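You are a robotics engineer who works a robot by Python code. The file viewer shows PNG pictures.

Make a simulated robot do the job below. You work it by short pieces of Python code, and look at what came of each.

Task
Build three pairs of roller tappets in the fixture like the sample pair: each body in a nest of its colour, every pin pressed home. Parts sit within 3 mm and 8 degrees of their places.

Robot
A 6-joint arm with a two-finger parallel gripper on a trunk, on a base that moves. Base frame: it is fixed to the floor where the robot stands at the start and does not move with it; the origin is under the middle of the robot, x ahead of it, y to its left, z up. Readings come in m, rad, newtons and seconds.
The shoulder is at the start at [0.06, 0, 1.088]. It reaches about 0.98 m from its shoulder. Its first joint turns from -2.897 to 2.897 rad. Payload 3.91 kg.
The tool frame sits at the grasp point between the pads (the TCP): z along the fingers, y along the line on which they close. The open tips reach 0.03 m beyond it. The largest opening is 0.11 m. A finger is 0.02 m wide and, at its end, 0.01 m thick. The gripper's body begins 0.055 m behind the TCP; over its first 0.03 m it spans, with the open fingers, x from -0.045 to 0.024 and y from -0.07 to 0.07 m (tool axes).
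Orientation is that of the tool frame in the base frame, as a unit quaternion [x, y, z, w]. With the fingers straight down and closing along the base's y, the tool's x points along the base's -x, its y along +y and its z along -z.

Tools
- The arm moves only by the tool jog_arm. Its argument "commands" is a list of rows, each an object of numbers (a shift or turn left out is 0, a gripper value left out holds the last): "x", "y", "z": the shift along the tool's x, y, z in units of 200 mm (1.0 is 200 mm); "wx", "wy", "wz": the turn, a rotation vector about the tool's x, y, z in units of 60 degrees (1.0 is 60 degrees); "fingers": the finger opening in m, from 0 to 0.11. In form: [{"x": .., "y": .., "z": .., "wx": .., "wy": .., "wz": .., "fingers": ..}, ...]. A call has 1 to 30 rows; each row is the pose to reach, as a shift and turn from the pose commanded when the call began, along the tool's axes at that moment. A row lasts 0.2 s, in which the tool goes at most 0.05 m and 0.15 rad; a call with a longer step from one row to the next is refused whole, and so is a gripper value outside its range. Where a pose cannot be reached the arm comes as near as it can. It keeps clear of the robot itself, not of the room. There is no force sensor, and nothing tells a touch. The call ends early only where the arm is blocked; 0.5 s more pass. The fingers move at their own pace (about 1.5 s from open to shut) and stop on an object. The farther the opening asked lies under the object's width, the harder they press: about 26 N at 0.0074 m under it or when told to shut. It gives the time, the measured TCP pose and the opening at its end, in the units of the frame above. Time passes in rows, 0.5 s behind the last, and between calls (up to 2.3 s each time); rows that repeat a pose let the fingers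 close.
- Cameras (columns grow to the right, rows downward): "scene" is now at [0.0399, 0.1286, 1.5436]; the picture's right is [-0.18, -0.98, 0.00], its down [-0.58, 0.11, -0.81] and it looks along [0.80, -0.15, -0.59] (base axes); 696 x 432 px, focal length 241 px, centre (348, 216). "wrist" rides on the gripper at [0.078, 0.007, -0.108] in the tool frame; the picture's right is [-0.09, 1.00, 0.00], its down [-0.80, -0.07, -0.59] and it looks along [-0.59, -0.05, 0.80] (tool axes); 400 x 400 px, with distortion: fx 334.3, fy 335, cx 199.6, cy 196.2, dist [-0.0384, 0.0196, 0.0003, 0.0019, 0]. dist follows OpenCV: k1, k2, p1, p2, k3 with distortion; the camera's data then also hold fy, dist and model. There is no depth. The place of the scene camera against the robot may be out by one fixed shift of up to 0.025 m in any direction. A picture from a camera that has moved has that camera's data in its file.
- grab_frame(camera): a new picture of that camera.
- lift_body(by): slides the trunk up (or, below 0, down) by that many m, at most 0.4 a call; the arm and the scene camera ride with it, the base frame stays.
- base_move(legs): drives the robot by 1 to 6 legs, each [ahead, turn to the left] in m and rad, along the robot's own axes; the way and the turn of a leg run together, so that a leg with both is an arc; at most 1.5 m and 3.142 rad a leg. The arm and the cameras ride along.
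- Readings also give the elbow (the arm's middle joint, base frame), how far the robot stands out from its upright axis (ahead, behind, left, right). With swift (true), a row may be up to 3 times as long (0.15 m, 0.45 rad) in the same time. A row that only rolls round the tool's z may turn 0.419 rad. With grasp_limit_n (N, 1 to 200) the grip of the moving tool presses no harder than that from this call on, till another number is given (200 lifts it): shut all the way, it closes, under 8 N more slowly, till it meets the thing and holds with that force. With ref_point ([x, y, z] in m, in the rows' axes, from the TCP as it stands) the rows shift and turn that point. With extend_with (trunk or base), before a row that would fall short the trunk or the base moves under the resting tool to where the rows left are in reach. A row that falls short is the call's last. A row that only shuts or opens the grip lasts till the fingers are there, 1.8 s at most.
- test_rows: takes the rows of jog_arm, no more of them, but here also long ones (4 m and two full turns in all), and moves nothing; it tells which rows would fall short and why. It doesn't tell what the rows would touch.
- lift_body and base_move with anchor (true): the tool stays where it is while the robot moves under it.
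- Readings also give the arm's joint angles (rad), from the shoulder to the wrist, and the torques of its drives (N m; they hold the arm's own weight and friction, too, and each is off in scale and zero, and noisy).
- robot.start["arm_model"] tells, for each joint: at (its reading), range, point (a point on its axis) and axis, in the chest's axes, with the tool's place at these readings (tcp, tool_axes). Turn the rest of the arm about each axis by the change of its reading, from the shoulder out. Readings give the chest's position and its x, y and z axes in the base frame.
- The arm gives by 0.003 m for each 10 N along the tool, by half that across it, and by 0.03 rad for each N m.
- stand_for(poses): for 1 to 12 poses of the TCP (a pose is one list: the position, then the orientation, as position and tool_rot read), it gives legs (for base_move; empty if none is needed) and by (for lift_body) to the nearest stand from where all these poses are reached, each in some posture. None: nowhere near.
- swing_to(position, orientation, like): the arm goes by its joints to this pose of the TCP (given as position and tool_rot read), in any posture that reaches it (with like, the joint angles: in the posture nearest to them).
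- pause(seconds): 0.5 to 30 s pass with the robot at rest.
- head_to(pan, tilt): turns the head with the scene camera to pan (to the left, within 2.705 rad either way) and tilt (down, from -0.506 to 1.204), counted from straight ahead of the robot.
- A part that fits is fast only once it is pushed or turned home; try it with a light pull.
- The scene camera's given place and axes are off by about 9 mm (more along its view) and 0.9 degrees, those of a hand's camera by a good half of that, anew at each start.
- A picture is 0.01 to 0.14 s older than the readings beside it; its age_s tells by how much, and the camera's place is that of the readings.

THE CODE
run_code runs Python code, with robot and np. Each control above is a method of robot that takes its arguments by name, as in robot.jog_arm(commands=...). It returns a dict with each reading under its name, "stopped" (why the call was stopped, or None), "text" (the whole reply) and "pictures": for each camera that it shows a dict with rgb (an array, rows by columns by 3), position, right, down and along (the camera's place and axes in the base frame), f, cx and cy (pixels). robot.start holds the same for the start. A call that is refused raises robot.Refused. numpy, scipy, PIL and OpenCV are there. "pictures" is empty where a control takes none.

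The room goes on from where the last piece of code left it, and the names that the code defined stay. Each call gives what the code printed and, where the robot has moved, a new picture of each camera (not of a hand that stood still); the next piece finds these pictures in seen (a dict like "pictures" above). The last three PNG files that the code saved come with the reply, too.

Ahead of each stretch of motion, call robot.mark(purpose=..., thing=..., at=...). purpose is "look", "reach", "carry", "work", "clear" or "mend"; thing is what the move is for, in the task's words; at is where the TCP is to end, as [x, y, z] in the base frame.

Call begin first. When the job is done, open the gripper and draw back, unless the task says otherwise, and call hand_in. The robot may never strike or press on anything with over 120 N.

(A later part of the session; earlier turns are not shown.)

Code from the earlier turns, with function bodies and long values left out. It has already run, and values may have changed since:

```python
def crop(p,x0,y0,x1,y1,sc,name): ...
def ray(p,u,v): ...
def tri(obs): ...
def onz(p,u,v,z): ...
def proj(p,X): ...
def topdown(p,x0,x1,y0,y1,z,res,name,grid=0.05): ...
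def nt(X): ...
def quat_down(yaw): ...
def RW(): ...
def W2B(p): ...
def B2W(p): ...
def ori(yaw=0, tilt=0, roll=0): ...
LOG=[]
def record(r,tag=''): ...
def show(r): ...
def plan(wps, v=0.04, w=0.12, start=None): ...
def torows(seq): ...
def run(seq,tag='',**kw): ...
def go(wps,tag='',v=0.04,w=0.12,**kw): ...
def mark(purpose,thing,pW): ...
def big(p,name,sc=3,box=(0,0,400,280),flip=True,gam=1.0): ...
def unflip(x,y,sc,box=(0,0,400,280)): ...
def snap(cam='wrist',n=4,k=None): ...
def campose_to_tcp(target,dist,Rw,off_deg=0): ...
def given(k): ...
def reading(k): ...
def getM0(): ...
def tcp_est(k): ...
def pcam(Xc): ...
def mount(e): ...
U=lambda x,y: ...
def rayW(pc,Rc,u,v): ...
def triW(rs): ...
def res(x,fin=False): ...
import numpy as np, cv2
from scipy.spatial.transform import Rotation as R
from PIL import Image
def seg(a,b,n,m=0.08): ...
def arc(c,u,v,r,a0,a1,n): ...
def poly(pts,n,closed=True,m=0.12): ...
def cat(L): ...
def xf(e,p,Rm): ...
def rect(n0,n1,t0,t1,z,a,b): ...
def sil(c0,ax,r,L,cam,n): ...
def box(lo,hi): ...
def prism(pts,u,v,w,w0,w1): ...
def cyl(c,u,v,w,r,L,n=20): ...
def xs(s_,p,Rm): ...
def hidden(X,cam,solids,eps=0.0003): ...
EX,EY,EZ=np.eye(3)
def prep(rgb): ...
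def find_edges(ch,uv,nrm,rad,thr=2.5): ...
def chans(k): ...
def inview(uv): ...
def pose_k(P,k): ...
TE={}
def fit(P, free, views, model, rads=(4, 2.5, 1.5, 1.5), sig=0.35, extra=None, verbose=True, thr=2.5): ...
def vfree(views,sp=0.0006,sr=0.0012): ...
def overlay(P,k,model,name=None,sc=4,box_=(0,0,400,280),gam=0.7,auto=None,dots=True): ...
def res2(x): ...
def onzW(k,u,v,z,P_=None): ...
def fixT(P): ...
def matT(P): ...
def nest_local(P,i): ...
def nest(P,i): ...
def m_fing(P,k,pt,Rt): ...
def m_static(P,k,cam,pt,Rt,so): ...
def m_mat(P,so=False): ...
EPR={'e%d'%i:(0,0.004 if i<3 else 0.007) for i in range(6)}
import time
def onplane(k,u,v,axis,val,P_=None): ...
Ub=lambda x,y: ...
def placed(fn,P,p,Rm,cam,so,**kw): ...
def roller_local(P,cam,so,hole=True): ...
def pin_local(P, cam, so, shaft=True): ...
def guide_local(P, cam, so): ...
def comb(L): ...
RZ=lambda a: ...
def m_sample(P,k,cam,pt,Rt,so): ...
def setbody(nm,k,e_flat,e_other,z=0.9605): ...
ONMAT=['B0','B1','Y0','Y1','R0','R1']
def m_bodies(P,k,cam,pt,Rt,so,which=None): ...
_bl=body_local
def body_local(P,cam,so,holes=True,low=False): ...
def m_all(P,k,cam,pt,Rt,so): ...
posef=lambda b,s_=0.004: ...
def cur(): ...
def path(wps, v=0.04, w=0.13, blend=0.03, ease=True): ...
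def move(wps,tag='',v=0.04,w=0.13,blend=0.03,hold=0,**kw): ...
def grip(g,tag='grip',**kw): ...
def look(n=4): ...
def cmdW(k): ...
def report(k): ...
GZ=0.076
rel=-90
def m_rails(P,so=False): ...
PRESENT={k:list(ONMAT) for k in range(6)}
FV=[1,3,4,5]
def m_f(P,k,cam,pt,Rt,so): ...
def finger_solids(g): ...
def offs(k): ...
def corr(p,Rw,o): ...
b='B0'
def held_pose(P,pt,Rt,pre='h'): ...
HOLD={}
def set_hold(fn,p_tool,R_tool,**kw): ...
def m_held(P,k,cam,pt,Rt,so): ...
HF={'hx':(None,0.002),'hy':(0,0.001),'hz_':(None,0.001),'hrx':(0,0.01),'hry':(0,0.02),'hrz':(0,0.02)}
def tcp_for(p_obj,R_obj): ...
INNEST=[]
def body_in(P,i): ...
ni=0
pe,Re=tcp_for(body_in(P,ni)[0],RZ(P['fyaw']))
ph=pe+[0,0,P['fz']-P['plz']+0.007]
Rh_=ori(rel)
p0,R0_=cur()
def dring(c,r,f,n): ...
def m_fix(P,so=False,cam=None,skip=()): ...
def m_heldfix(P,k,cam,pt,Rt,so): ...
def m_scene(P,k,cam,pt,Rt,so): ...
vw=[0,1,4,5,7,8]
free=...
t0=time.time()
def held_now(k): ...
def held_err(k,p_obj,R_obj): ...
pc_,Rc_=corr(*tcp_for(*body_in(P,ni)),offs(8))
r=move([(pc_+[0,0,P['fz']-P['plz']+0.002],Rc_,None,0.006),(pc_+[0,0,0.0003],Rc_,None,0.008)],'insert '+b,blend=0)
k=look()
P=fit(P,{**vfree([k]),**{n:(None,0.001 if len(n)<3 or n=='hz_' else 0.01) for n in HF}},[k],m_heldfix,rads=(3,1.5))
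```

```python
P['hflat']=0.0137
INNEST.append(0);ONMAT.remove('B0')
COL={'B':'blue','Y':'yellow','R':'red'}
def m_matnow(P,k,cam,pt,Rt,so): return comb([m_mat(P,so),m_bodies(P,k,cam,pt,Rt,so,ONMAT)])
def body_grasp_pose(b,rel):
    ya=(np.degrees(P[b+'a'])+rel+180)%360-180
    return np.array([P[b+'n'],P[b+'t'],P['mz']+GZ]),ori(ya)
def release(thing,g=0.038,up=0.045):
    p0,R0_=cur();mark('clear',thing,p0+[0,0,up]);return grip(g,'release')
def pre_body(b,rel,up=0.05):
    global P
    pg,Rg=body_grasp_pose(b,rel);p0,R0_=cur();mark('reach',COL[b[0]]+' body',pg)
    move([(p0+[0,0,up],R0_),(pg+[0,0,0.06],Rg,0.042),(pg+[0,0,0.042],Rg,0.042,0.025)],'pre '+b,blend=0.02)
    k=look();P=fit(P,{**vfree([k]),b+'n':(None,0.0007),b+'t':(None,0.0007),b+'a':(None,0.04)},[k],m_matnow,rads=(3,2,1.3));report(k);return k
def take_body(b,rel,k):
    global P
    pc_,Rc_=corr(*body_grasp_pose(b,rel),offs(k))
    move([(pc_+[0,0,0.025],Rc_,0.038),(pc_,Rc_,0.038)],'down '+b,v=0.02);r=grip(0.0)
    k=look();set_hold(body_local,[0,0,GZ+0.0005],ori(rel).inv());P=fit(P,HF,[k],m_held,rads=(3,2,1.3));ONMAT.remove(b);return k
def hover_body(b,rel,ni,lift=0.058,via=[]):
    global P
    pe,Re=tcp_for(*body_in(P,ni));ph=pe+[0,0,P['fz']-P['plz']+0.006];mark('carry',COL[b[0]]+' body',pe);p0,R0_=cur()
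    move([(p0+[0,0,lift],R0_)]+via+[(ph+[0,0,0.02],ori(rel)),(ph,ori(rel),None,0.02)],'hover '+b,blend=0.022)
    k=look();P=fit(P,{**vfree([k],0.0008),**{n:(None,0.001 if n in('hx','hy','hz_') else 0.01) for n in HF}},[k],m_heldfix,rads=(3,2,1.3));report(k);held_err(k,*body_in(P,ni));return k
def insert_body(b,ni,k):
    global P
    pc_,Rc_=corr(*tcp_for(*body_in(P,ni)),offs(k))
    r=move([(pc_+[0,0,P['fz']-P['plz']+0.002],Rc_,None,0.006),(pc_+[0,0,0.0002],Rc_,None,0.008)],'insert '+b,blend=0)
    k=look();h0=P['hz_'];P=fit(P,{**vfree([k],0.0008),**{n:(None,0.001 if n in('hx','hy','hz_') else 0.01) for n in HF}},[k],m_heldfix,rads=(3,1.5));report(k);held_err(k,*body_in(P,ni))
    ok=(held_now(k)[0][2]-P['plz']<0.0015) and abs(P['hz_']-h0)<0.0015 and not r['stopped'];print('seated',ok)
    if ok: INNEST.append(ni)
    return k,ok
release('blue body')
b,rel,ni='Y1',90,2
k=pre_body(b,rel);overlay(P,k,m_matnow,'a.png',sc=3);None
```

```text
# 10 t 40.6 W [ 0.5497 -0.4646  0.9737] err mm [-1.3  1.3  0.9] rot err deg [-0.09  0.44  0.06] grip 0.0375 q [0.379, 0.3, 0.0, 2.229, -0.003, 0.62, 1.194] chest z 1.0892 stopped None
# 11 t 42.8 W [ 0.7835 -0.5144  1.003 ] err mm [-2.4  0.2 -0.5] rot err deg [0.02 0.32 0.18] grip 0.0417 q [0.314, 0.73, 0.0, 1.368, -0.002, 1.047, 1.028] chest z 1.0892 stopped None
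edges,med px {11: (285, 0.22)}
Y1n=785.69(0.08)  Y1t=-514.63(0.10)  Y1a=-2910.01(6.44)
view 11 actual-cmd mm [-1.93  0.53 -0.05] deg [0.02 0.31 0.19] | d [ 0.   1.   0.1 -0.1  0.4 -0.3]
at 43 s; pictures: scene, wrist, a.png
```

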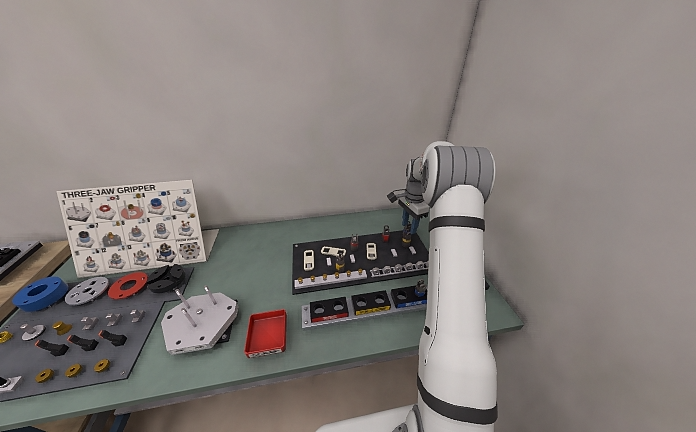

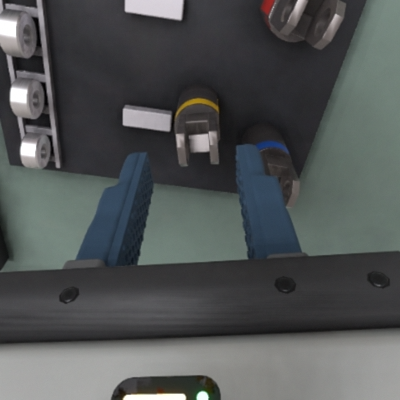

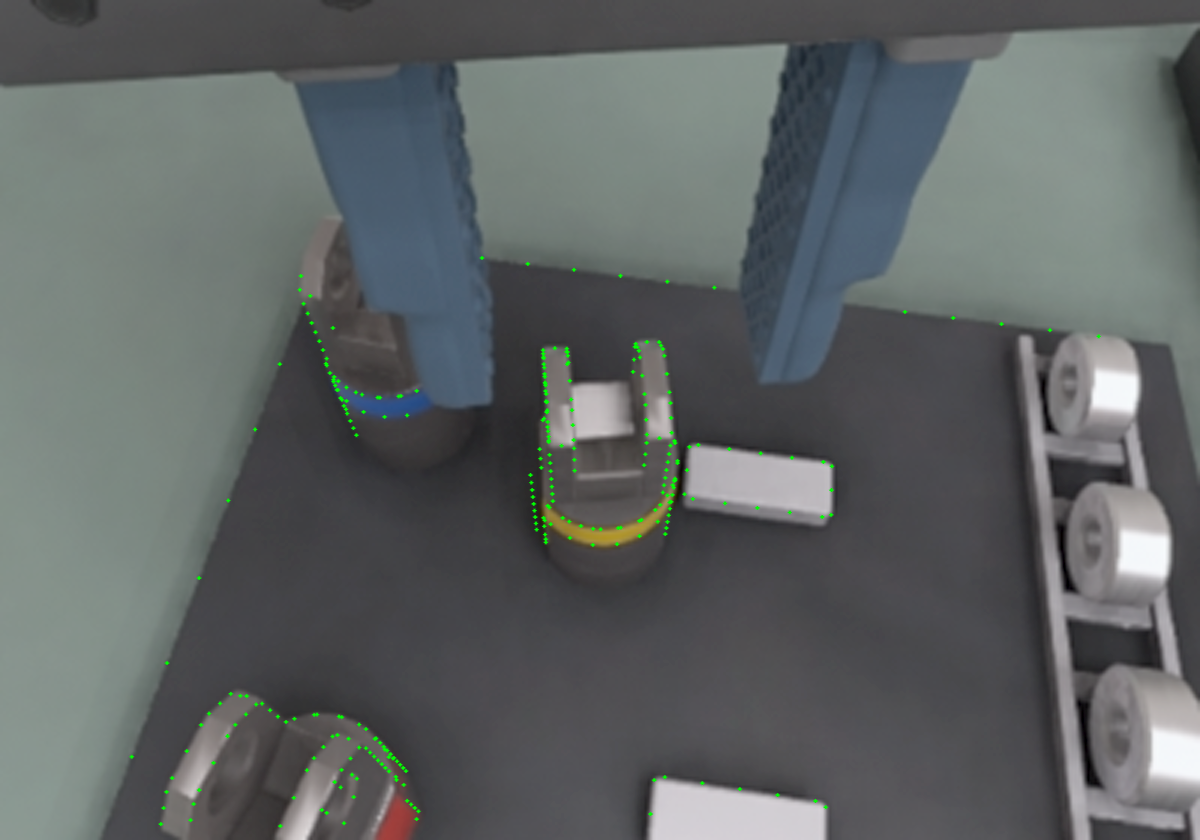

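```python
k=take_body(b,rel,k)
assert abs(LOG[k]['grip_width']-0.0215)<0.0015
k=hover_body(b,rel,ni);overlay(P,k,m_heldfix,'a.png',sc=4,box_=(90,0,310,230));None
```

```text
# 12 t 44.0 W [ 0.7862 -0.5149  0.9617] err mm [-1.5  0.2  0.2] rot err deg [0.04 0.64 0.12] grip 0.0375 q [0.314, 0.785, 0.0, 1.386, -0.003, 0.974, 1.028] chest z 1.0892 stopped None
# 13 t 44.8 W [ 0.7833 -0.5152  0.9615] err mm [-4.4 -0.1 -0. ] rot err deg [-0.24  0.09  0.06] grip 0.0217 q [0.316, 0.778, 0.0, 1.398, -0.002, 0.96, 1.026] chest z 1.0892 stopped None
edges,med px {13: (121, 0.28)}
hx=-0.07(0.29)  hy=-0.24(0.12)  hz_=76.85(0.41)  hrx=-1.71(2.00)  hry=2.91(6.34)  hrz=9.70(5.53)
# 14 t 50.5 W [ 0.5487 -0.3384  1.0035] err mm [-1.3  1.4  1.4] rot err deg [ 0.03  0.16 -0.04] grip 0.0217 q [0.056, 0.18, 0.0, 2.292, 0.002, 0.672, -1.627] chest z 1.0892 stopped None
edges,med px {14: (262, 0.22)}
hx=-0.30(0.25)  hy=-0.32(0.12)  hz_=77.36(0.36)  hrx=0.41(1.93)  hry=3.81(5.32)  hrz=7.65(4.39)
view 14 actual-cmd mm [-1.38  0.98  1.33] deg [ 0.02  0.17 -0.08] | d [ 0.6 -1.1  0.1 -0.3 -0.1  0. ]
held-target mm [-1.65  1.02 29.84] deg [-0.2   0.14 -0.5 ]
at 51 s; pictures: scene, wrist, a.png
```

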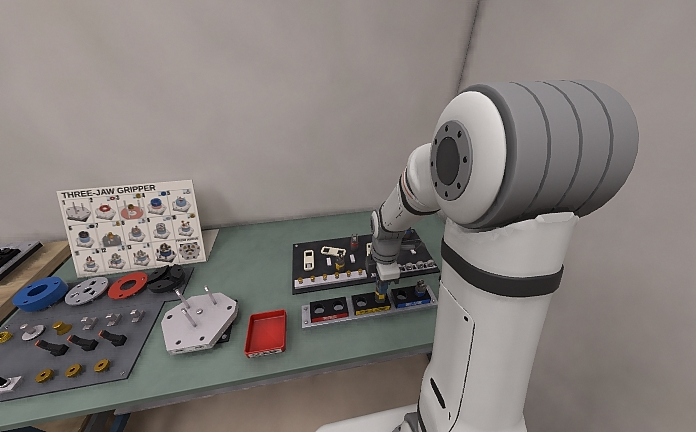

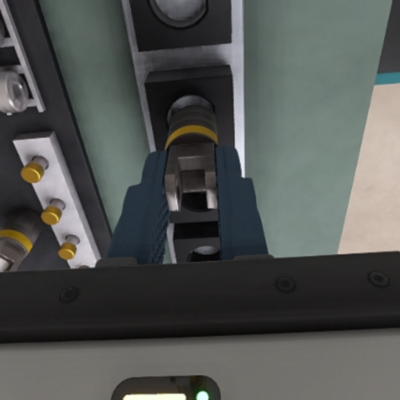

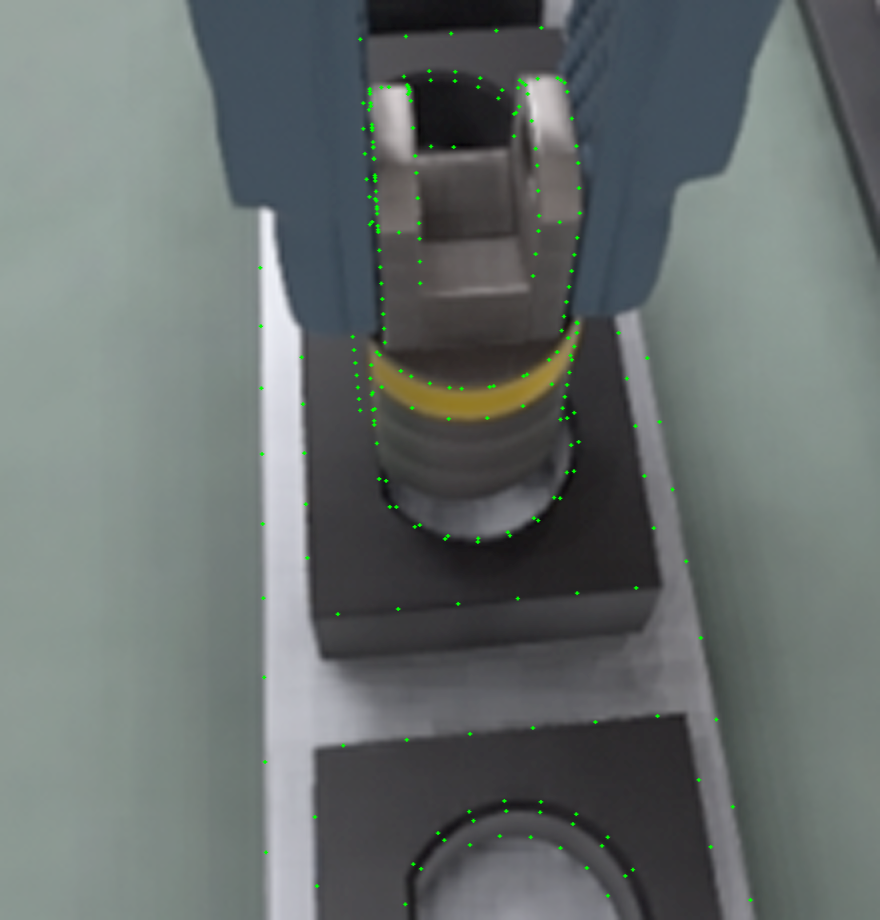

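```python
_sil=sil
def body_local(P,cam,so,holes=True,low=False):
    (X,Tn),S=_bl(P,cam,so,holes,low);f=P['bf'];fy=np.sqrt(P['br']**2-f*f);m=np.zeros(len(X),bool);m[52:70]=True;m&=X[:,0]<-f
    if m.any():
        X=X.copy();c=np.array([[-f,fy],[-f,-fy]]);d=c-cam[:2]
        for j in np.where(m)[0]:
            q=X[j,:2]-cam[:2];cr=np.abs(d[:,0]*q[1]-d[:,1]*q[0])/np.linalg.norm(d,axis=1);X[j,:2]=c[cr.argmin()]
    return (X,Tn),S
HOLD['fn']=body_local
P=fit(P,{**vfree([k],0.0008),**HF},[k],m_heldfix,rads=(2,1.3));held_err(k,*body_in(P,ni))
k,ok=insert_body(b,ni,k);ims=[overlay(P,k,m_heldfix,sc=3,box_=(90,0,310,230))]
if ok:
    release('yellow body');b,rel,ni='B1',-90,1
    k=pre_body(b,rel);ims.append(overlay(P,k,m_matnow,sc=3,box_=(40,0,360,230)))
Image.fromarray(np.hstack(ims)).save('a.png')
```

```text
edges,med px {14: (269, 0.2)}
hx=-0.37(0.28)  hy=-0.36(0.10)  hz_=77.51(0.37)  hrx=0.89(1.76)  hry=4.09(6.11)  hrz=5.62(4.70)
held-target mm [-1.61  1.09 29.69] deg [-0.22  0.11 -0.39]
# 15 t 51.8 W [ 0.55   -0.3403  0.9721] err mm [-1.6  0.9 -0.5] rot err deg [-0.19  0.27 -0.02] grip 0.0217 q [0.061, 0.251, 0.0, 2.313, 0.002, 0.583, -1.641] chest z 1.0892 stopped None
edges,med px {15: (243, 0.27)}
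hx=-0.19(0.26)  hy=-0.31(0.17)  hz_=77.38(0.35)  hrx=0.65(2.67)  hry=4.96(5.45)  hrz=4.72(4.49)
view 15 actual-cmd mm [-0.98  0.58 -0.59] deg [-0.16  0.28  0.02] | d [ 0.6 -1.4 -0.7 -0.8 -0.   0.8]
held-target mm [ 0.19 -0.83 -1.58] deg [-0.23  0.13  0.16]
seated True
# 16 t 52.6 W [ 0.5502 -0.3402  0.9721] err mm [-1.3  1.  -0.5] rot err deg [-0.19  0.27 -0.02] grip 0.0376 q [0.061, 0.251, 0.0, 2.311, 0.003, 0.583, -1.641] chest z 1.0892 stopped None
# 17 t 55.4 W [ 0.8327 -0.5366  1.0027] err mm [-3.3 -0.5 -0.8] rot err deg [0.38 0.25 0.1 ] grip 0.0415 q [0.325, 0.88, 0.0, 1.082, 0.003, 1.185, -1.862] chest z 1.0892 stopped None
edges,med px {17: (258, 0.3)}
B1n=835.57(0.12)  B1t=-535.78(0.16)  B1a=3102.15(6.43)
view 17 actual-cmd mm [-2.55 -0.35 -0.36] deg [0.33 0.22 0.15] | d [ 1.2 -0.7  0.2 -0.4 -0.5  0.6]
at 55 s; pictures: scene, wrist, a.png
```

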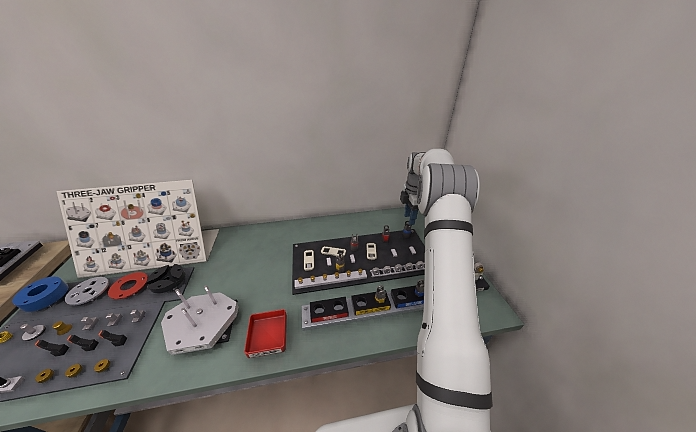

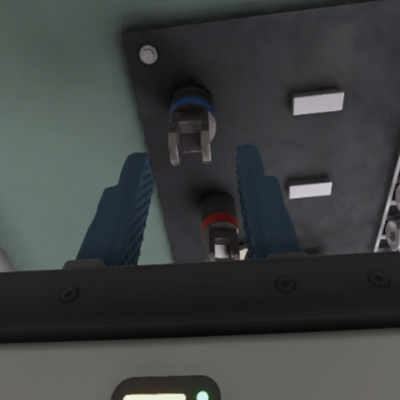

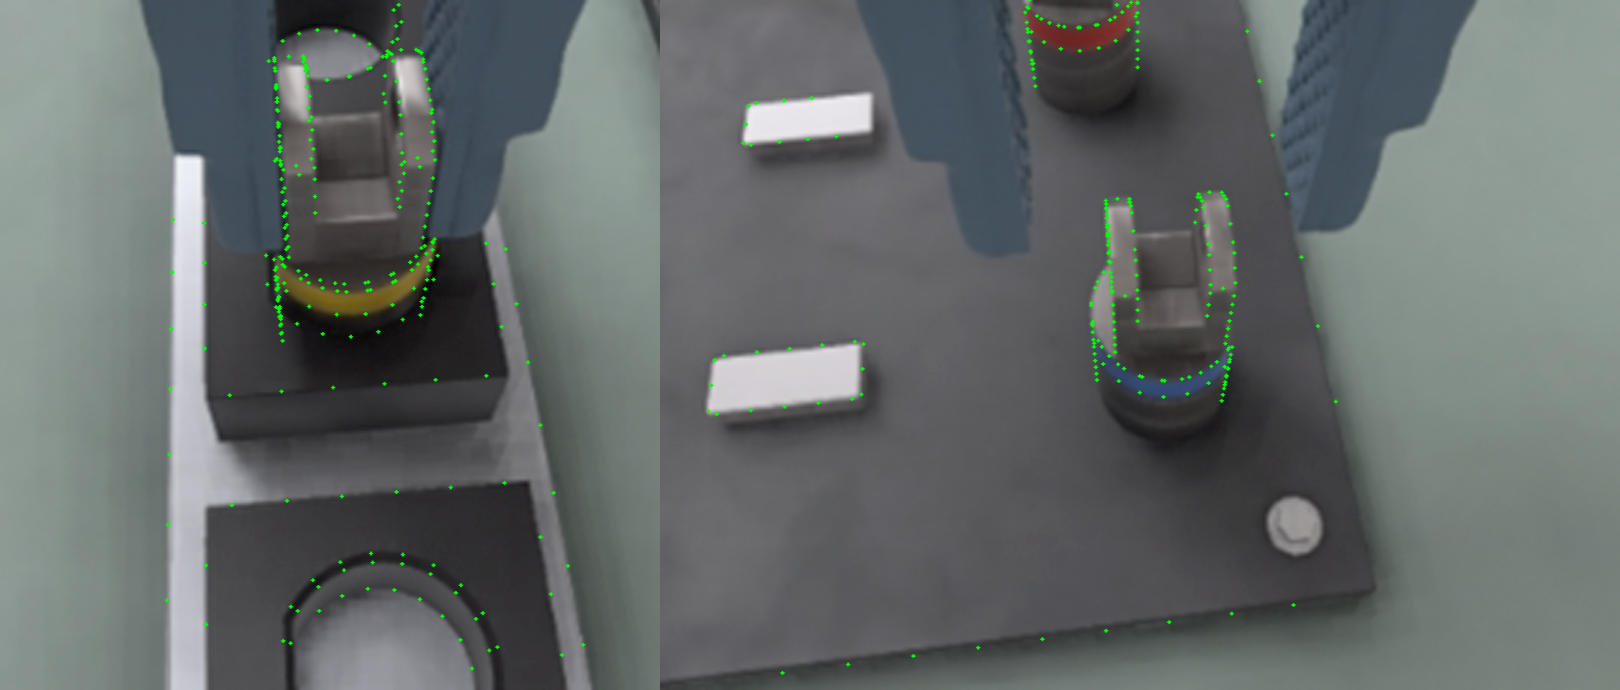

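```python
k=take_body(b,rel,k)
assert abs(LOG[k]['grip_width']-0.0215)<0.0015
k=hover_body(b,rel,ni);overlay(P,k,m_heldfix,'a.png',sc=4,box_=(90,0,310,230));None
```

```text
# 18 t 56.5 W [ 0.8358 -0.5361  0.961 ] err mm [-2.3 -0.6 -0.8] rot err deg [-0.02  0.12 -0.11] grip 0.0375 q [0.319, 0.923, 0.0, 1.119, -0.003, 1.096, -1.845] chest z 1.0892 stopped None
# 19 t 57.3 W [ 0.8369 -0.5351  0.9613] err mm [-1.2  0.3 -0.5] rot err deg [ 0.14  0.09 -0.11] grip 0.0217 q [0.319, 0.923, 0.0, 1.117, -0.003, 1.098, -1.845] chest z 1.0892 stopped None
edges,med px {19: (122, 0.2)}
hx=-0.67(0.32)  hy=-0.21(0.13)  hz_=76.44(0.41)  hrx=-0.58(2.02)  hry=-6.21(6.79)  hrz=2.69(4.97)
# 20 t 63.1 W [ 0.5501 -0.409   1.0021] err mm [-0.6 -0.2  0.4] rot err deg [-0.07  0.09  0.02] grip 0.0217 q [0.243, 0.206, 0.0, 2.258, 0.0, 0.681, 1.328] chest z 1.0892 stopped None
edges,med px {20: (325, 0.27)}
hx=-0.21(0.28)  hy=-0.05(0.11)  hz_=75.91(0.40)  hrx=-4.90(1.82)  hry=-2.01(5.85)  hrz=6.78(4.71)
view 20 actual-cmd mm [0.36 1.03 1.68] deg [-0.02  0.16  0.12] | d [ 0.1  1.8  1.2  0.1 -0.1  2.3]
held-target mm [ 0.35  0.99 31.23] deg [-0.14 -0.12 -0.24]
at 63 s; pictures: scene, wrist, a.png
```

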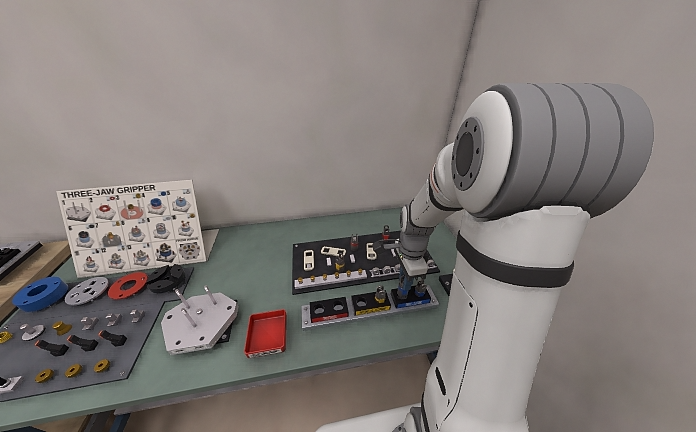

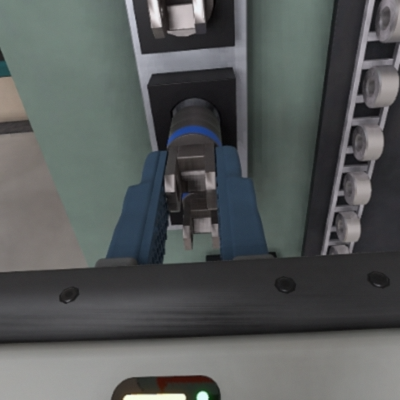

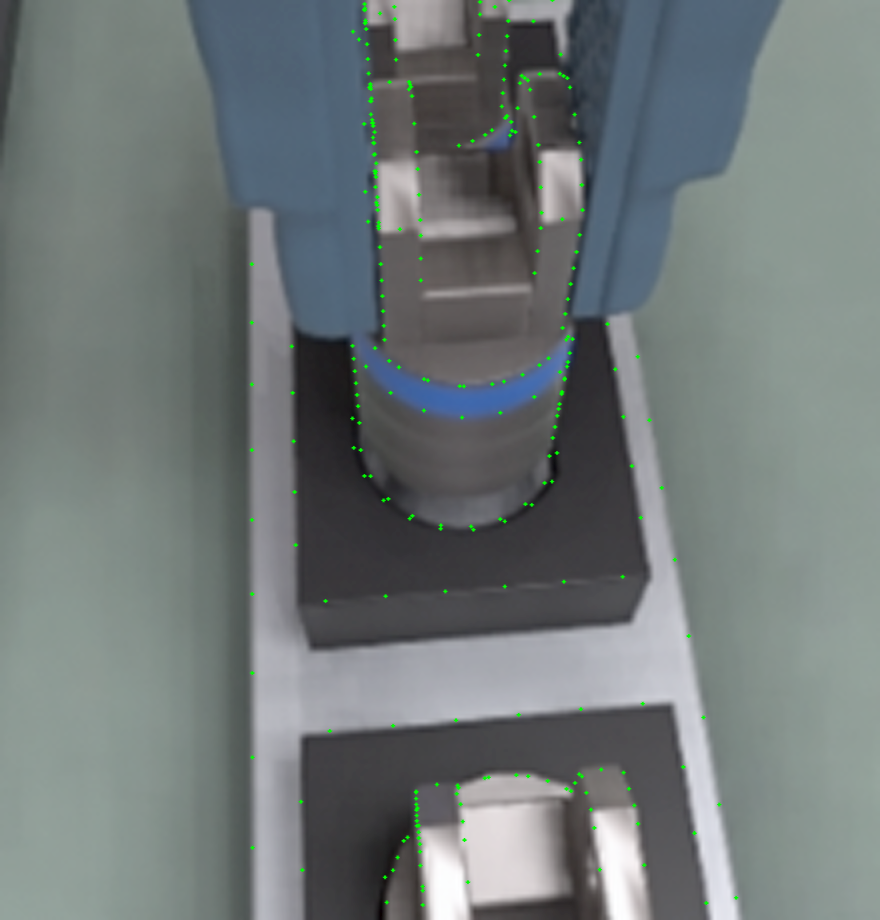

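```python
k,ok=insert_body(b,ni,k);ims=[overlay(P,k,m_heldfix,sc=3,box_=(90,0,310,230),dots=False)]
if ok:
    release('blue body');b,rel,ni='Y0',0,3
    k=pre_body(b,rel,up=0.055);ims.append(overlay(P,k,m_matnow,sc=3,box_=(40,0,360,230)))
Image.fromarray(np.hstack(ims)).save('a.png')
```

```text
# 21 t 64.6 W [ 0.5495 -0.41    0.9709] err mm [-1.  -0.   0.3] rot err deg [-0.14 -0.12 -0.13] grip 0.0217 q [0.244, 0.271, 0.0, 2.285, 0.0, 0.588, 1.325] chest z 1.0892 stopped None
edges,med px {21: (274, 0.3)}
hx=-0.26(0.30)  hy=-0.02(0.13)  hz_=76.10(0.39)  hrx=-5.48(2.08)  hry=1.09(6.45)  hrz=5.00(4.88)
view 21 actual-cmd mm [-0.25  0.71  1.09] deg [-0.17 -0.   -0.12] | d [ 0.6  1.2  0.8 -0.2  0.   1.1]
held-target mm [-0.36 -0.56 -0.57] deg [ 0.03 -0.2  -0.14]
seated True
# 22 t 65.4 W [ 0.5486 -0.4094  0.9706] err mm [-1.9  0.6 -0. ] rot err deg [-0.14 -0.12 -0.13] grip 0.0374 q [0.244, 0.271, 0.0, 2.286, 0.0, 0.586, 1.326] chest z 1.0892 stopped None
# 23 t 67.7 W [ 0.7079 -0.2444  1.0023] err mm [-2.4 -0.8 -1.2] rot err deg [-0.18  0.14 -0.42] grip 0.0417 q [-0.141, 0.506, 0.0, 1.775, -0.002, 0.864, 1.056] chest z 1.0892 stopped None
edges,med px {23: (216, 0.24)}
Y0n=710.23(0.11)  Y0t=-243.68(0.14)  Y0a=-902.61(6.33)
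view 23 actual-cmd mm [-2.14  1.32 -1.32] deg [-0.14  0.18 -0.31] | d [-0.4  1.6 -0.2  0.6  0.6  0.9]
at 68 s; pictures: scene, wrist, a.png
```

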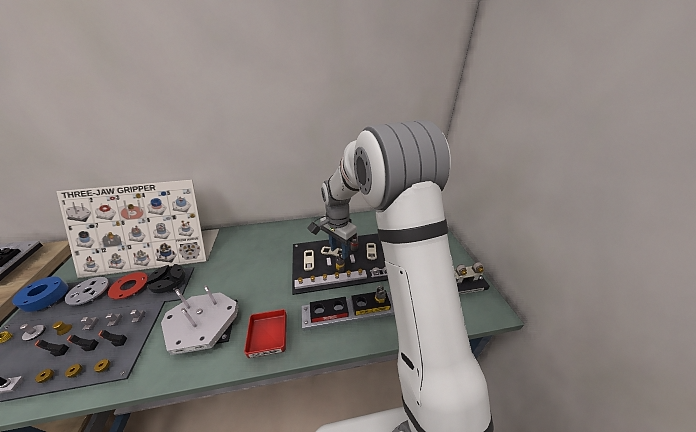

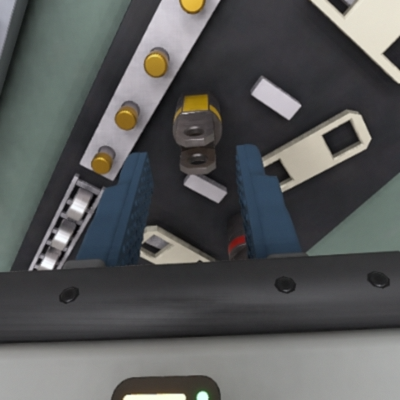

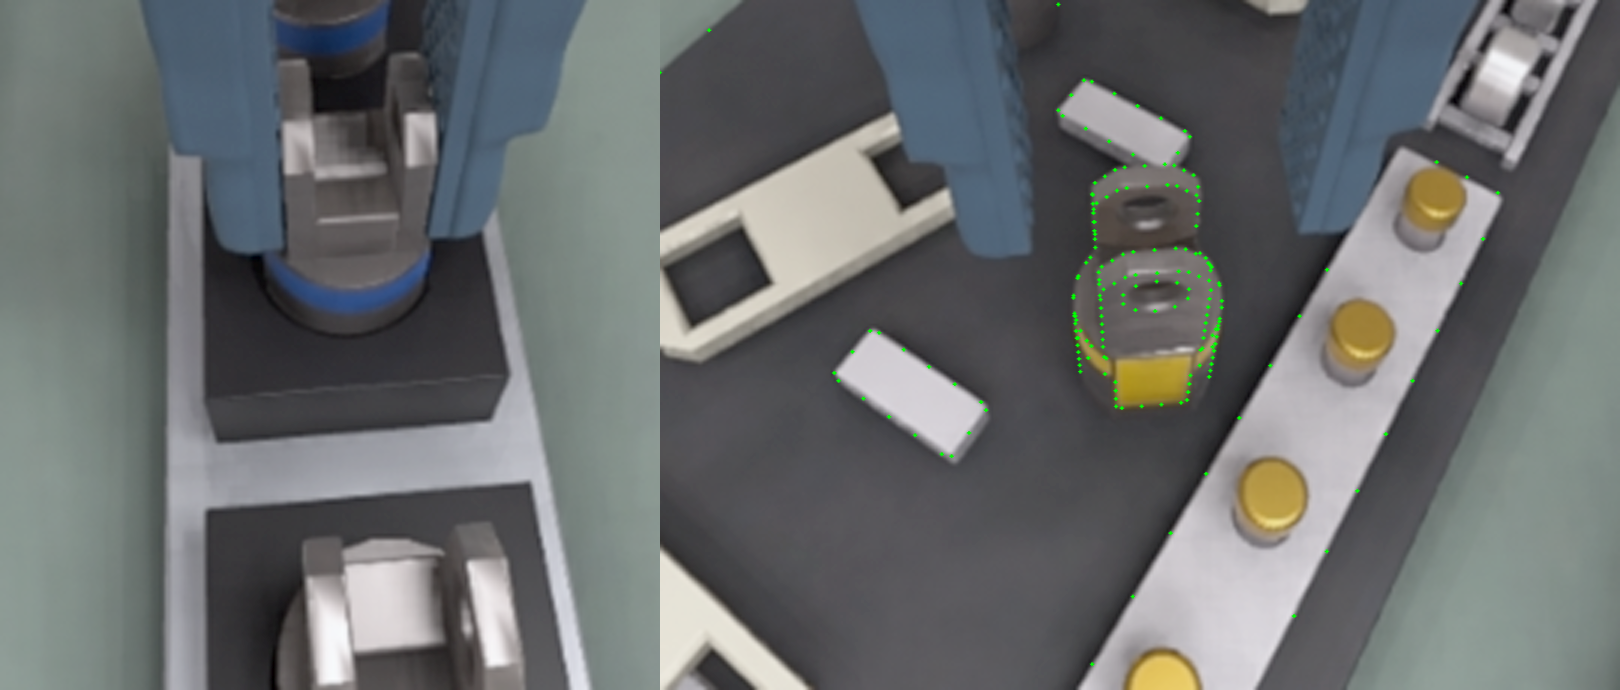

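```python
k=take_body(b,rel,k)
assert abs(LOG[k]['grip_width']-0.0197)<0.002
k=hover_body(b,rel,ni);overlay(P,k,m_heldfix,'a.png',sc=4,box_=(40,20,360,230));None
```

```text
# 24 t 69.0 W [ 0.7111 -0.2444  0.9621] err mm [-1.2  0.6 -0.7] rot err deg [0.18 0.23 0.06] grip 0.0376 q [-0.134, 0.569, 0.0, 1.796, 0.01, 0.777, 1.025] chest z 1.0892 stopped None
# 25 t 69.8 W [ 0.7108 -0.2442  0.9616] err mm [-1.6  0.8 -1.2] rot err deg [0.18 0.23 0.06] grip 0.02 q [-0.134, 0.569, 0.0, 1.796, 0.009, 0.777, 1.025] chest z 1.0892 stopped None
edges,med px {25: (115, 0.22)}
hx=0.02(0.22)  hy=-0.32(0.11)  hz_=76.90(0.39)  hrx=0.53(2.18)  hry=-2.77(3.82)  hrz=7.31(4.90)
# 26 t 72.3 W [ 0.5488 -0.2812  1.0013] err mm [-1.9  1.6 -0.8] rot err deg [0.13 0.09 0.23] grip 0.02 q [-0.096, 0.187, 0.0, 2.29, 0.007, 0.667, 0.087] chest z 1.0892 stopped None
edges,med px {26: (424, 0.35)}
hx=0.20(0.21)  hy=-0.24(0.11)  hz_=76.55(0.39)  hrx=-0.28(2.20)  hry=-2.06(3.75)  hrz=12.10(4.63)
view 26 actual-cmd mm [-1.49  2.27 -0.88] deg [0.08 0.22 0.18] | d [-0.1  0.6 -0.4 -1.6  2.1  0.3]
held-target mm [-1.77  2.42 28.5 ] deg [ 0.1   0.11 -0.5 ]
at 72 s; pictures: scene, wrist, a.png
```

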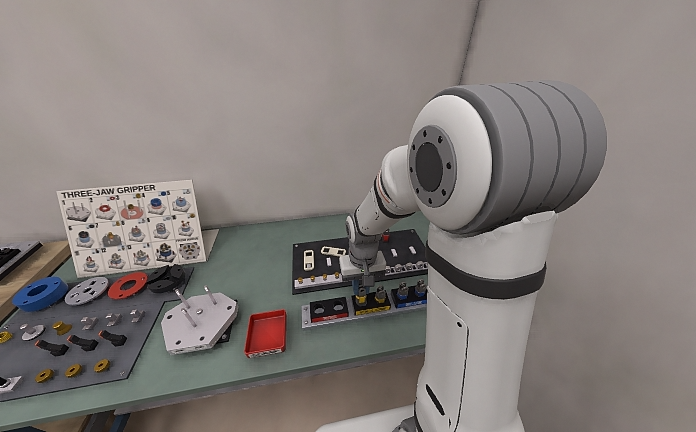

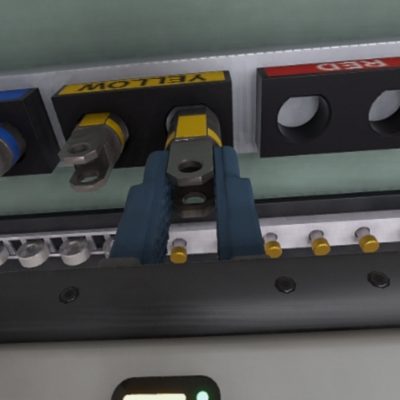

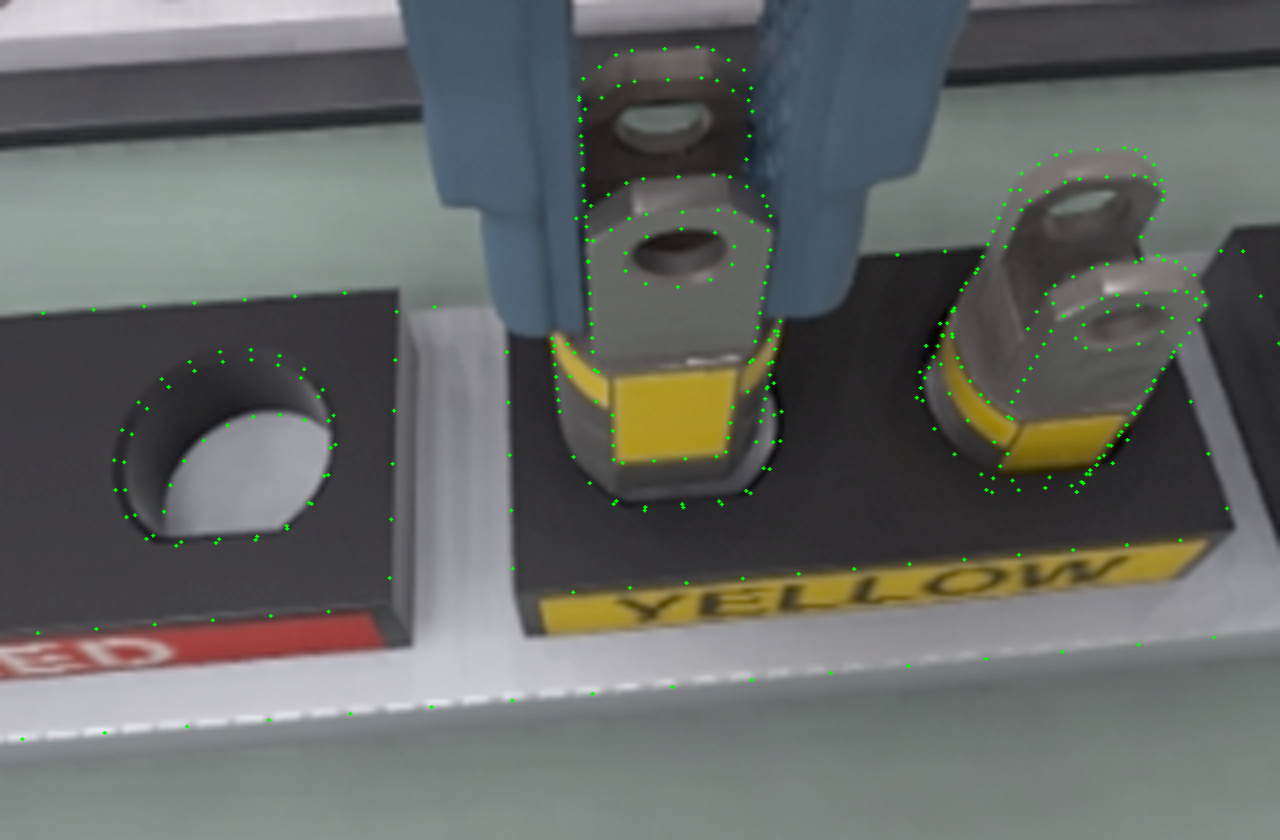

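```python
class Track(dict):
    def __init__(s_,d): super().__init__(d);s_.used=set()
    def __getitem__(s_,k): s_.used.add(k);return dict.__getitem__(s_,k)
    def get(s_,k,d=None): s_.used.add(k);return dict.get(s_,k,d)
def fit(P,free,views,model,rads=(4,2.5,1.5,1.5),sig=0.35,verbose=True,thr=2.5,its=2):
    P=dict(P);names=list(free)
    for n in names: P.setdefault(n,0.0)
    pm=np.array([P[n] if free[n][0] is None else free[n][0] for n in names]);ps=np.array([free[n][1] for n in names]);ix={n:i for i,n in enumerate(names)}
    for k in views:
        if k not in TE: TE[k]=tcp_est(k)
    def rk(Q,k):
        pt,Rt,pc,Rc=pose_k(Q,k);(X,_),_=model(Q,k,pc,pt,Rt,False);idx,q,nr,w,_=A[k]
        return ((pcam(Rc.inv().apply(X[idx]-pc))-q)*nr).sum(1)
    for rad in rads:
        A={}
        for k in views:
            Q=Track(P);pt,Rt,pc,Rc=pose_k(Q,k);(X,Tn),so=model(Q,k,pc,pt,Rt,True)
            so=so+[xs(q,pt,Rt) for q in finger_solids(LOG[k]['grip_width'])]
            Xc=Rc.inv().apply(X-pc);uv=pcam(Xc);t2=pcam(Rc.inv().apply(X+Tn*1e-4-pc))-uv;ln=np.linalg.norm(t2,axis=1);t2/=ln[:,None]+1e-12
            ok=(Xc[:,2]>0.03)&(np.abs(Xc[:,:2]).max(1)<0.8*Xc[:,2])&inview(uv)&~hidden(X,pc,so);idx=np.where(ok)[0]
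            if len(idx)==0: continue
            nr=np.c_[-t2[idx,1],t2[idx,0]];q,good,st=find_edges(chans(k),uv[idx],nr,rad,thr)
            A[k]=(idx[good],q[good],nr[good],np.minimum(1,np.sqrt(st[good]/10)),[n for n in names if n in Q.used])
        Js={};r0={}
        for k in A:
            r0[k]=rk(P,k);J=np.zeros((len(r0[k]),len(names)))
            for n in A[k][4]:
                Q=dict(P);Q[n]+=2e-5;J[:,ix[n]]=(rk(Q,k)-r0[k])/2e-5
            Js[k]=J
        J=np.concatenate(list(Js.values()));r_=np.concatenate(list(r0.values()));w0=np.concatenate([A[k][3] for k in A])/sig
        x0=np.array([P[n] for n in names]);dx=np.zeros(len(names))
        for it in range(25):
            e=(r_+J@dx)*w0;c=2.0*max(1,(rad/1.2)**2*(1-it/10));w=w0*0.6/np.sqrt(1+e*e/c);Jw=J*w[:,None]
            H=Jw.T@Jw+np.diag(1/ps**2);dx=np.linalg.solve(H,-Jw.T@(r_*w)-(x0-pm)/ps**2)
        P.update(zip(names,x0+dx))
    sd=np.sqrt(np.diag(np.linalg.inv(H)));FIT.update(H=H,names=names)
    if verbose:
        print('edges,med px',{k:(len(A[k][0]),round(float(np.median(np.abs(rk(P,k)))),2)) for k in A})
        print('  '.join('%s=%.2f(%.2f)'%(n,P[n]*1000,s_*1000) for n,s_ in zip(names,sd) if verbose==2 or not(n[0]=='d' and '_' in n)))
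    return P
FIT={}
def vm(mat=None,nests=None,hold=None,fing=False,extra=None):
    # picture model: mat=list of bodies on the mat; nests=list of filled nests; hold=(prefix,fn,R,kw)
    mat=None if mat is None else list(mat);nests=None if nests is None else list(nests)
    def f(P,k,cam,pt,Rt,so):
        L=[]
        if mat is not None:
            L.append(m_mat(P,so))
            if mat: L.append(m_bodies(P,k,cam,pt,Rt,so,mat))
        if nests is not None:
            L.append(m_fix(P,so,cam,nests));L+=[placed(body_local,P,*body_in(P,i),cam,so) for i in nests]
        if hold:
            pre,fn,Rh,kw=hold;p=pt+Rt.apply([P[pre+'x'],P[pre+'y'],P[pre+'z_']]);Rm=Rt*R.from_rotvec([P[pre+'rx'],P[pre+'ry'],P[pre+'rz']])*Rh
            L.append(placed(fn,P,p,Rm,cam,so,**kw))
        if fing: L.append((m_fing(P,k,pt,Rt),[]))
        if extra: L.append(extra(P,k,cam,pt,Rt,so))
        return comb(L)
    return f
VM={};m_any=lambda P,k,*a:VM[k](P,k,*a)
allb=['B0','B1','Y0','Y1','R0','R1']
hb=lambda pre,rel:(pre,body_local,ori(rel).inv(),{})
for pre in('hB0','hY1','hB1','hY0'):
    for n,v in zip(('x','y','z_','rx','ry','rz'),(0,0,0.0766,0,0,0)): P[pre+n]=v
VM[1]=vm(allb,[],fing=True);VM[4]=vm(allb,fing=True);VM[5]=vm(allb,fing=True)
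VM[7]=vm(allb[1:],hold=hb('hB0',-90));VM[8]=vm([],[],hb('hB0',-90));VM[9]=vm(None,[],hb('hB0',-90))
VM[11]=vm(allb[1:],fing=True);VM[14]=vm([],[0],hb('hY1',90));VM[15]=vm(None,[0],hb('hY1',90))
VM[17]=vm(['B1','Y0','R0','R1'],fing=True);VM[20]=vm(None,[0,2],hb('hB1',-90));VM[21]=vm(None,[0,2],hb('hB1',-90))
VM[23]=vm(['Y0','R0','R1'],fing=True);VM[26]=vm(['R0','R1'],[0,1,2],hb('hY0',0))
P['hflat']=0.013
vw=sorted(VM)
def hfree(pre,sp=0.001): return {pre+'x':(None,sp),pre+'y':(0,0.0003),pre+'z_':(None,sp),pre+'rx':(0,0.003),pre+'ry':(0,0.01),pre+'rz':(0,0.005)}
def nfree(ids): return {'N%d%s'%(i,c):(0,sg) for i in ids for c,sg in(('n',0.0005),('t',0.0005),('a',0.03))}
GS=['fn','ft','fz','fpitch','hsp','plz','hr','hr2','hflat','hch','bw','bd','pld','plw','mn','mt','mz','md','wn0','wn1','wt','wp','wp2','ww','wz','prz','prt0','prn0','prn1','br','bf','bh','kx','ky','kg','kz1','kz2','ky2','bz0','bz1','bfz','hz','khr','Nz']
free={**EPR,**{n:(None,0.002) for n in GS},'myaw':(0,0.02),'fyaw':(0,0.02),'fw':(0.01,0.001),'fzt':(0.03,0.0003),'fgo':(0,0.0006),**vfree(vw),**nfree([0,1,2])}
for pre in('hB0','hY1','hB1','hY0'): free.update(hfree(pre))
for b_ in allb: free.update(posef(b_))
t0=time.time();PG=fit(P,free,vw,m_any,rads=(2.5,1.6,1.2));print(time.time()-t0)
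for k_ in vw: print(k_,np.round([PG['d%d_%d'%(k_,i)]*1000 for i in range(6)],1))
overlay(PG,26,m_any,'a.png',sc=4,box_=(0,20,400,270));None
```

```text
edges,med px {1: (899, 0.24), 4: (654, 0.21), 5: (380, 0.22), 7: (184, 0.18), 8: (216, 0.19), 9: (205, 0.23), 11: (337, 0.2), 14: (288, 0.21), 15: (249, 0.25), 17: (306, 0.3), 20: (320, 0.22), 21: (274, 0.24), 23: (264, 0.2), 26: (444, 0.29)}
e0=6.03(0.15)  e1=5.26(0.11)  e2=-5.30(0.33)  e3=6.45(0.49)  e4=8.61(0.77)  e5=-3.24(0.90)  fn=550.12(0.21)  ft=-311.85(0.21)  fz=920.54(0.43)  fpitch=125.37(0.20)  hsp=28.16(0.05)  plz=897.34(0.47)  hr=15.75(0.04)  hr2=16.75(0.04)  hflat=12.41(0.07)  hch=1.97(0.12)  bw=53.94(0.10)  bd=25.84(0.05)  pld=34.76(0.07)  plw=204.34(0.40)  mn=640.08(0.85)  mt=-586.68(0.29)  mz=886.43(0.40)  md=234.44(0.84)  wn0=92.69(0.82)  wn1=126.73(0.82)  wt=58.15(0.15)  wp=72.97(0.13)  wp2=159.95(0.18)  ww=6.60(0.05)  wz=894.77(0.40)  prz=897.96(0.43)  prt0=259.37(0.33)  prn0=15.87(0.83)  prn1=44.23(0.83)  br=15.20(0.02)  bf=13.03(0.04)  bh=39.54(0.24)  kx=10.78(0.02)  ky=9.94(0.03)  kg=6.46(0.02)  kz1=67.74(0.25)  kz2=72.96(0.25)  ky2=4.94(0.11)  bz0=30.44(0.24)  bz1=39.61(0.24)  bfz=13.01(0.31)  hz=63.50(0.27)  khr=6.10(0.08)  Nz=-0.79(0.34)  myaw=0.03(1.07)  fyaw=-0.02(0.95)  fw=9.93(0.06)  fzt=30.39(0.27)  fgo=0.74(0.05)  N0n=-0.17(0.10)  N0t=0.06(0.22)  N0a=5.80(7.32)  N1n=-0.10(0.17)  N1t=0.22(0.20)  N1a=-1.30(29.70)  N2n=0.12(0.07)  N2t=-0.32(0.09)  N2a=12.18(4.61)  hB0x=0.62(0.22)  hB0y=-0.08(0.07)  hB0z_=75.52(0.41)  hB0rx=-0.80(1.12)  hB0ry=3.62(4.39)  hB0rz=1.39(2.66)  hY1x=0.13(0.23)  hY1y=-0.17(0.08)  hY1z_=76.39(0.41)  hY1rx=1.17(1.33)  hY1ry=3.71(4.47)  hY1rz=2.72(2.87)  hB1x=0.08(0.24)  hB1y=0.05(0.08)  hB1z_=75.07(0.43)  hB1rx=-3.41(1.27)  hB1ry=-1.38(4.80)  hB1rz=3.19(2.97)  hY0x=0.37(0.24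)  hY0y=-0.11(0.10)  hY0z_=76.16(0.49)  hY0rx=-0.39(1.75)  hY0ry=0.31(3.73)  hY0rz=4.46(3.57)  B0n=708.53(0.23)  B0t=-516.70(0.22)  B0a=1265.17(4.72)  B1n=835.31(0.31)  B1t=-535.85(0.28)  B1a=3104.04(5.38)  Y0n=709.82(0.28)  Y0t=-244.10(0.26)  Y0a=-903.63(5.48)  Y1n=785.27(0.26)  Y1t=-514.51(0.25)  Y1a=-2909.05(4.47)  R0n=802.62(0.31)  R0t=-313.88(0.29)  R0a=1420.54(19.25)  R1n=825.04(0.29)  R1t=-443.76(0.25)  R1a=-206.41(4.65)
19.44036841392517
1 [ 0.6 -0.7 -0.7 -0.4  0.7 -0.3]
4 [ 0.  -0.3 -0.   0.8 -1.1 -0.3]
5 [ 0.1 -0.   0.3  1.2 -0.2 -0.3]
7 [-0.4 -0.6 -0.3  0.1 -0.  -0.3]
8 [-0.4  0.5 -0.3  0.3  0.3  0.5]
9 [-0.5  0.9 -0.4  0.   0.2 -0. ]
11 [-0.4  0.7 -0.1 -0.3  0.2 -0.6]
14 [ 0.4 -0.8  0.2 -0.2 -0.3  0. ]
15 [ 0.5 -1.2 -0.3 -0.4  0.2  0.7]
17 [ 1.1 -0.7  0.6 -0.5  0.2  1.6]
20 [-0.3  0.8  0.4  0.1  0.4  0.1]
21 [ 0.2  0.9  0.7 -0.6  0.9 -0.4]
23 [-0.7  0.8 -0.3  0.6  0.1  0.7]
26 [-0.1 -0.3 -0.3 -0.1 -0.4 -1.3]
at 72 s; pictures: a.png
```

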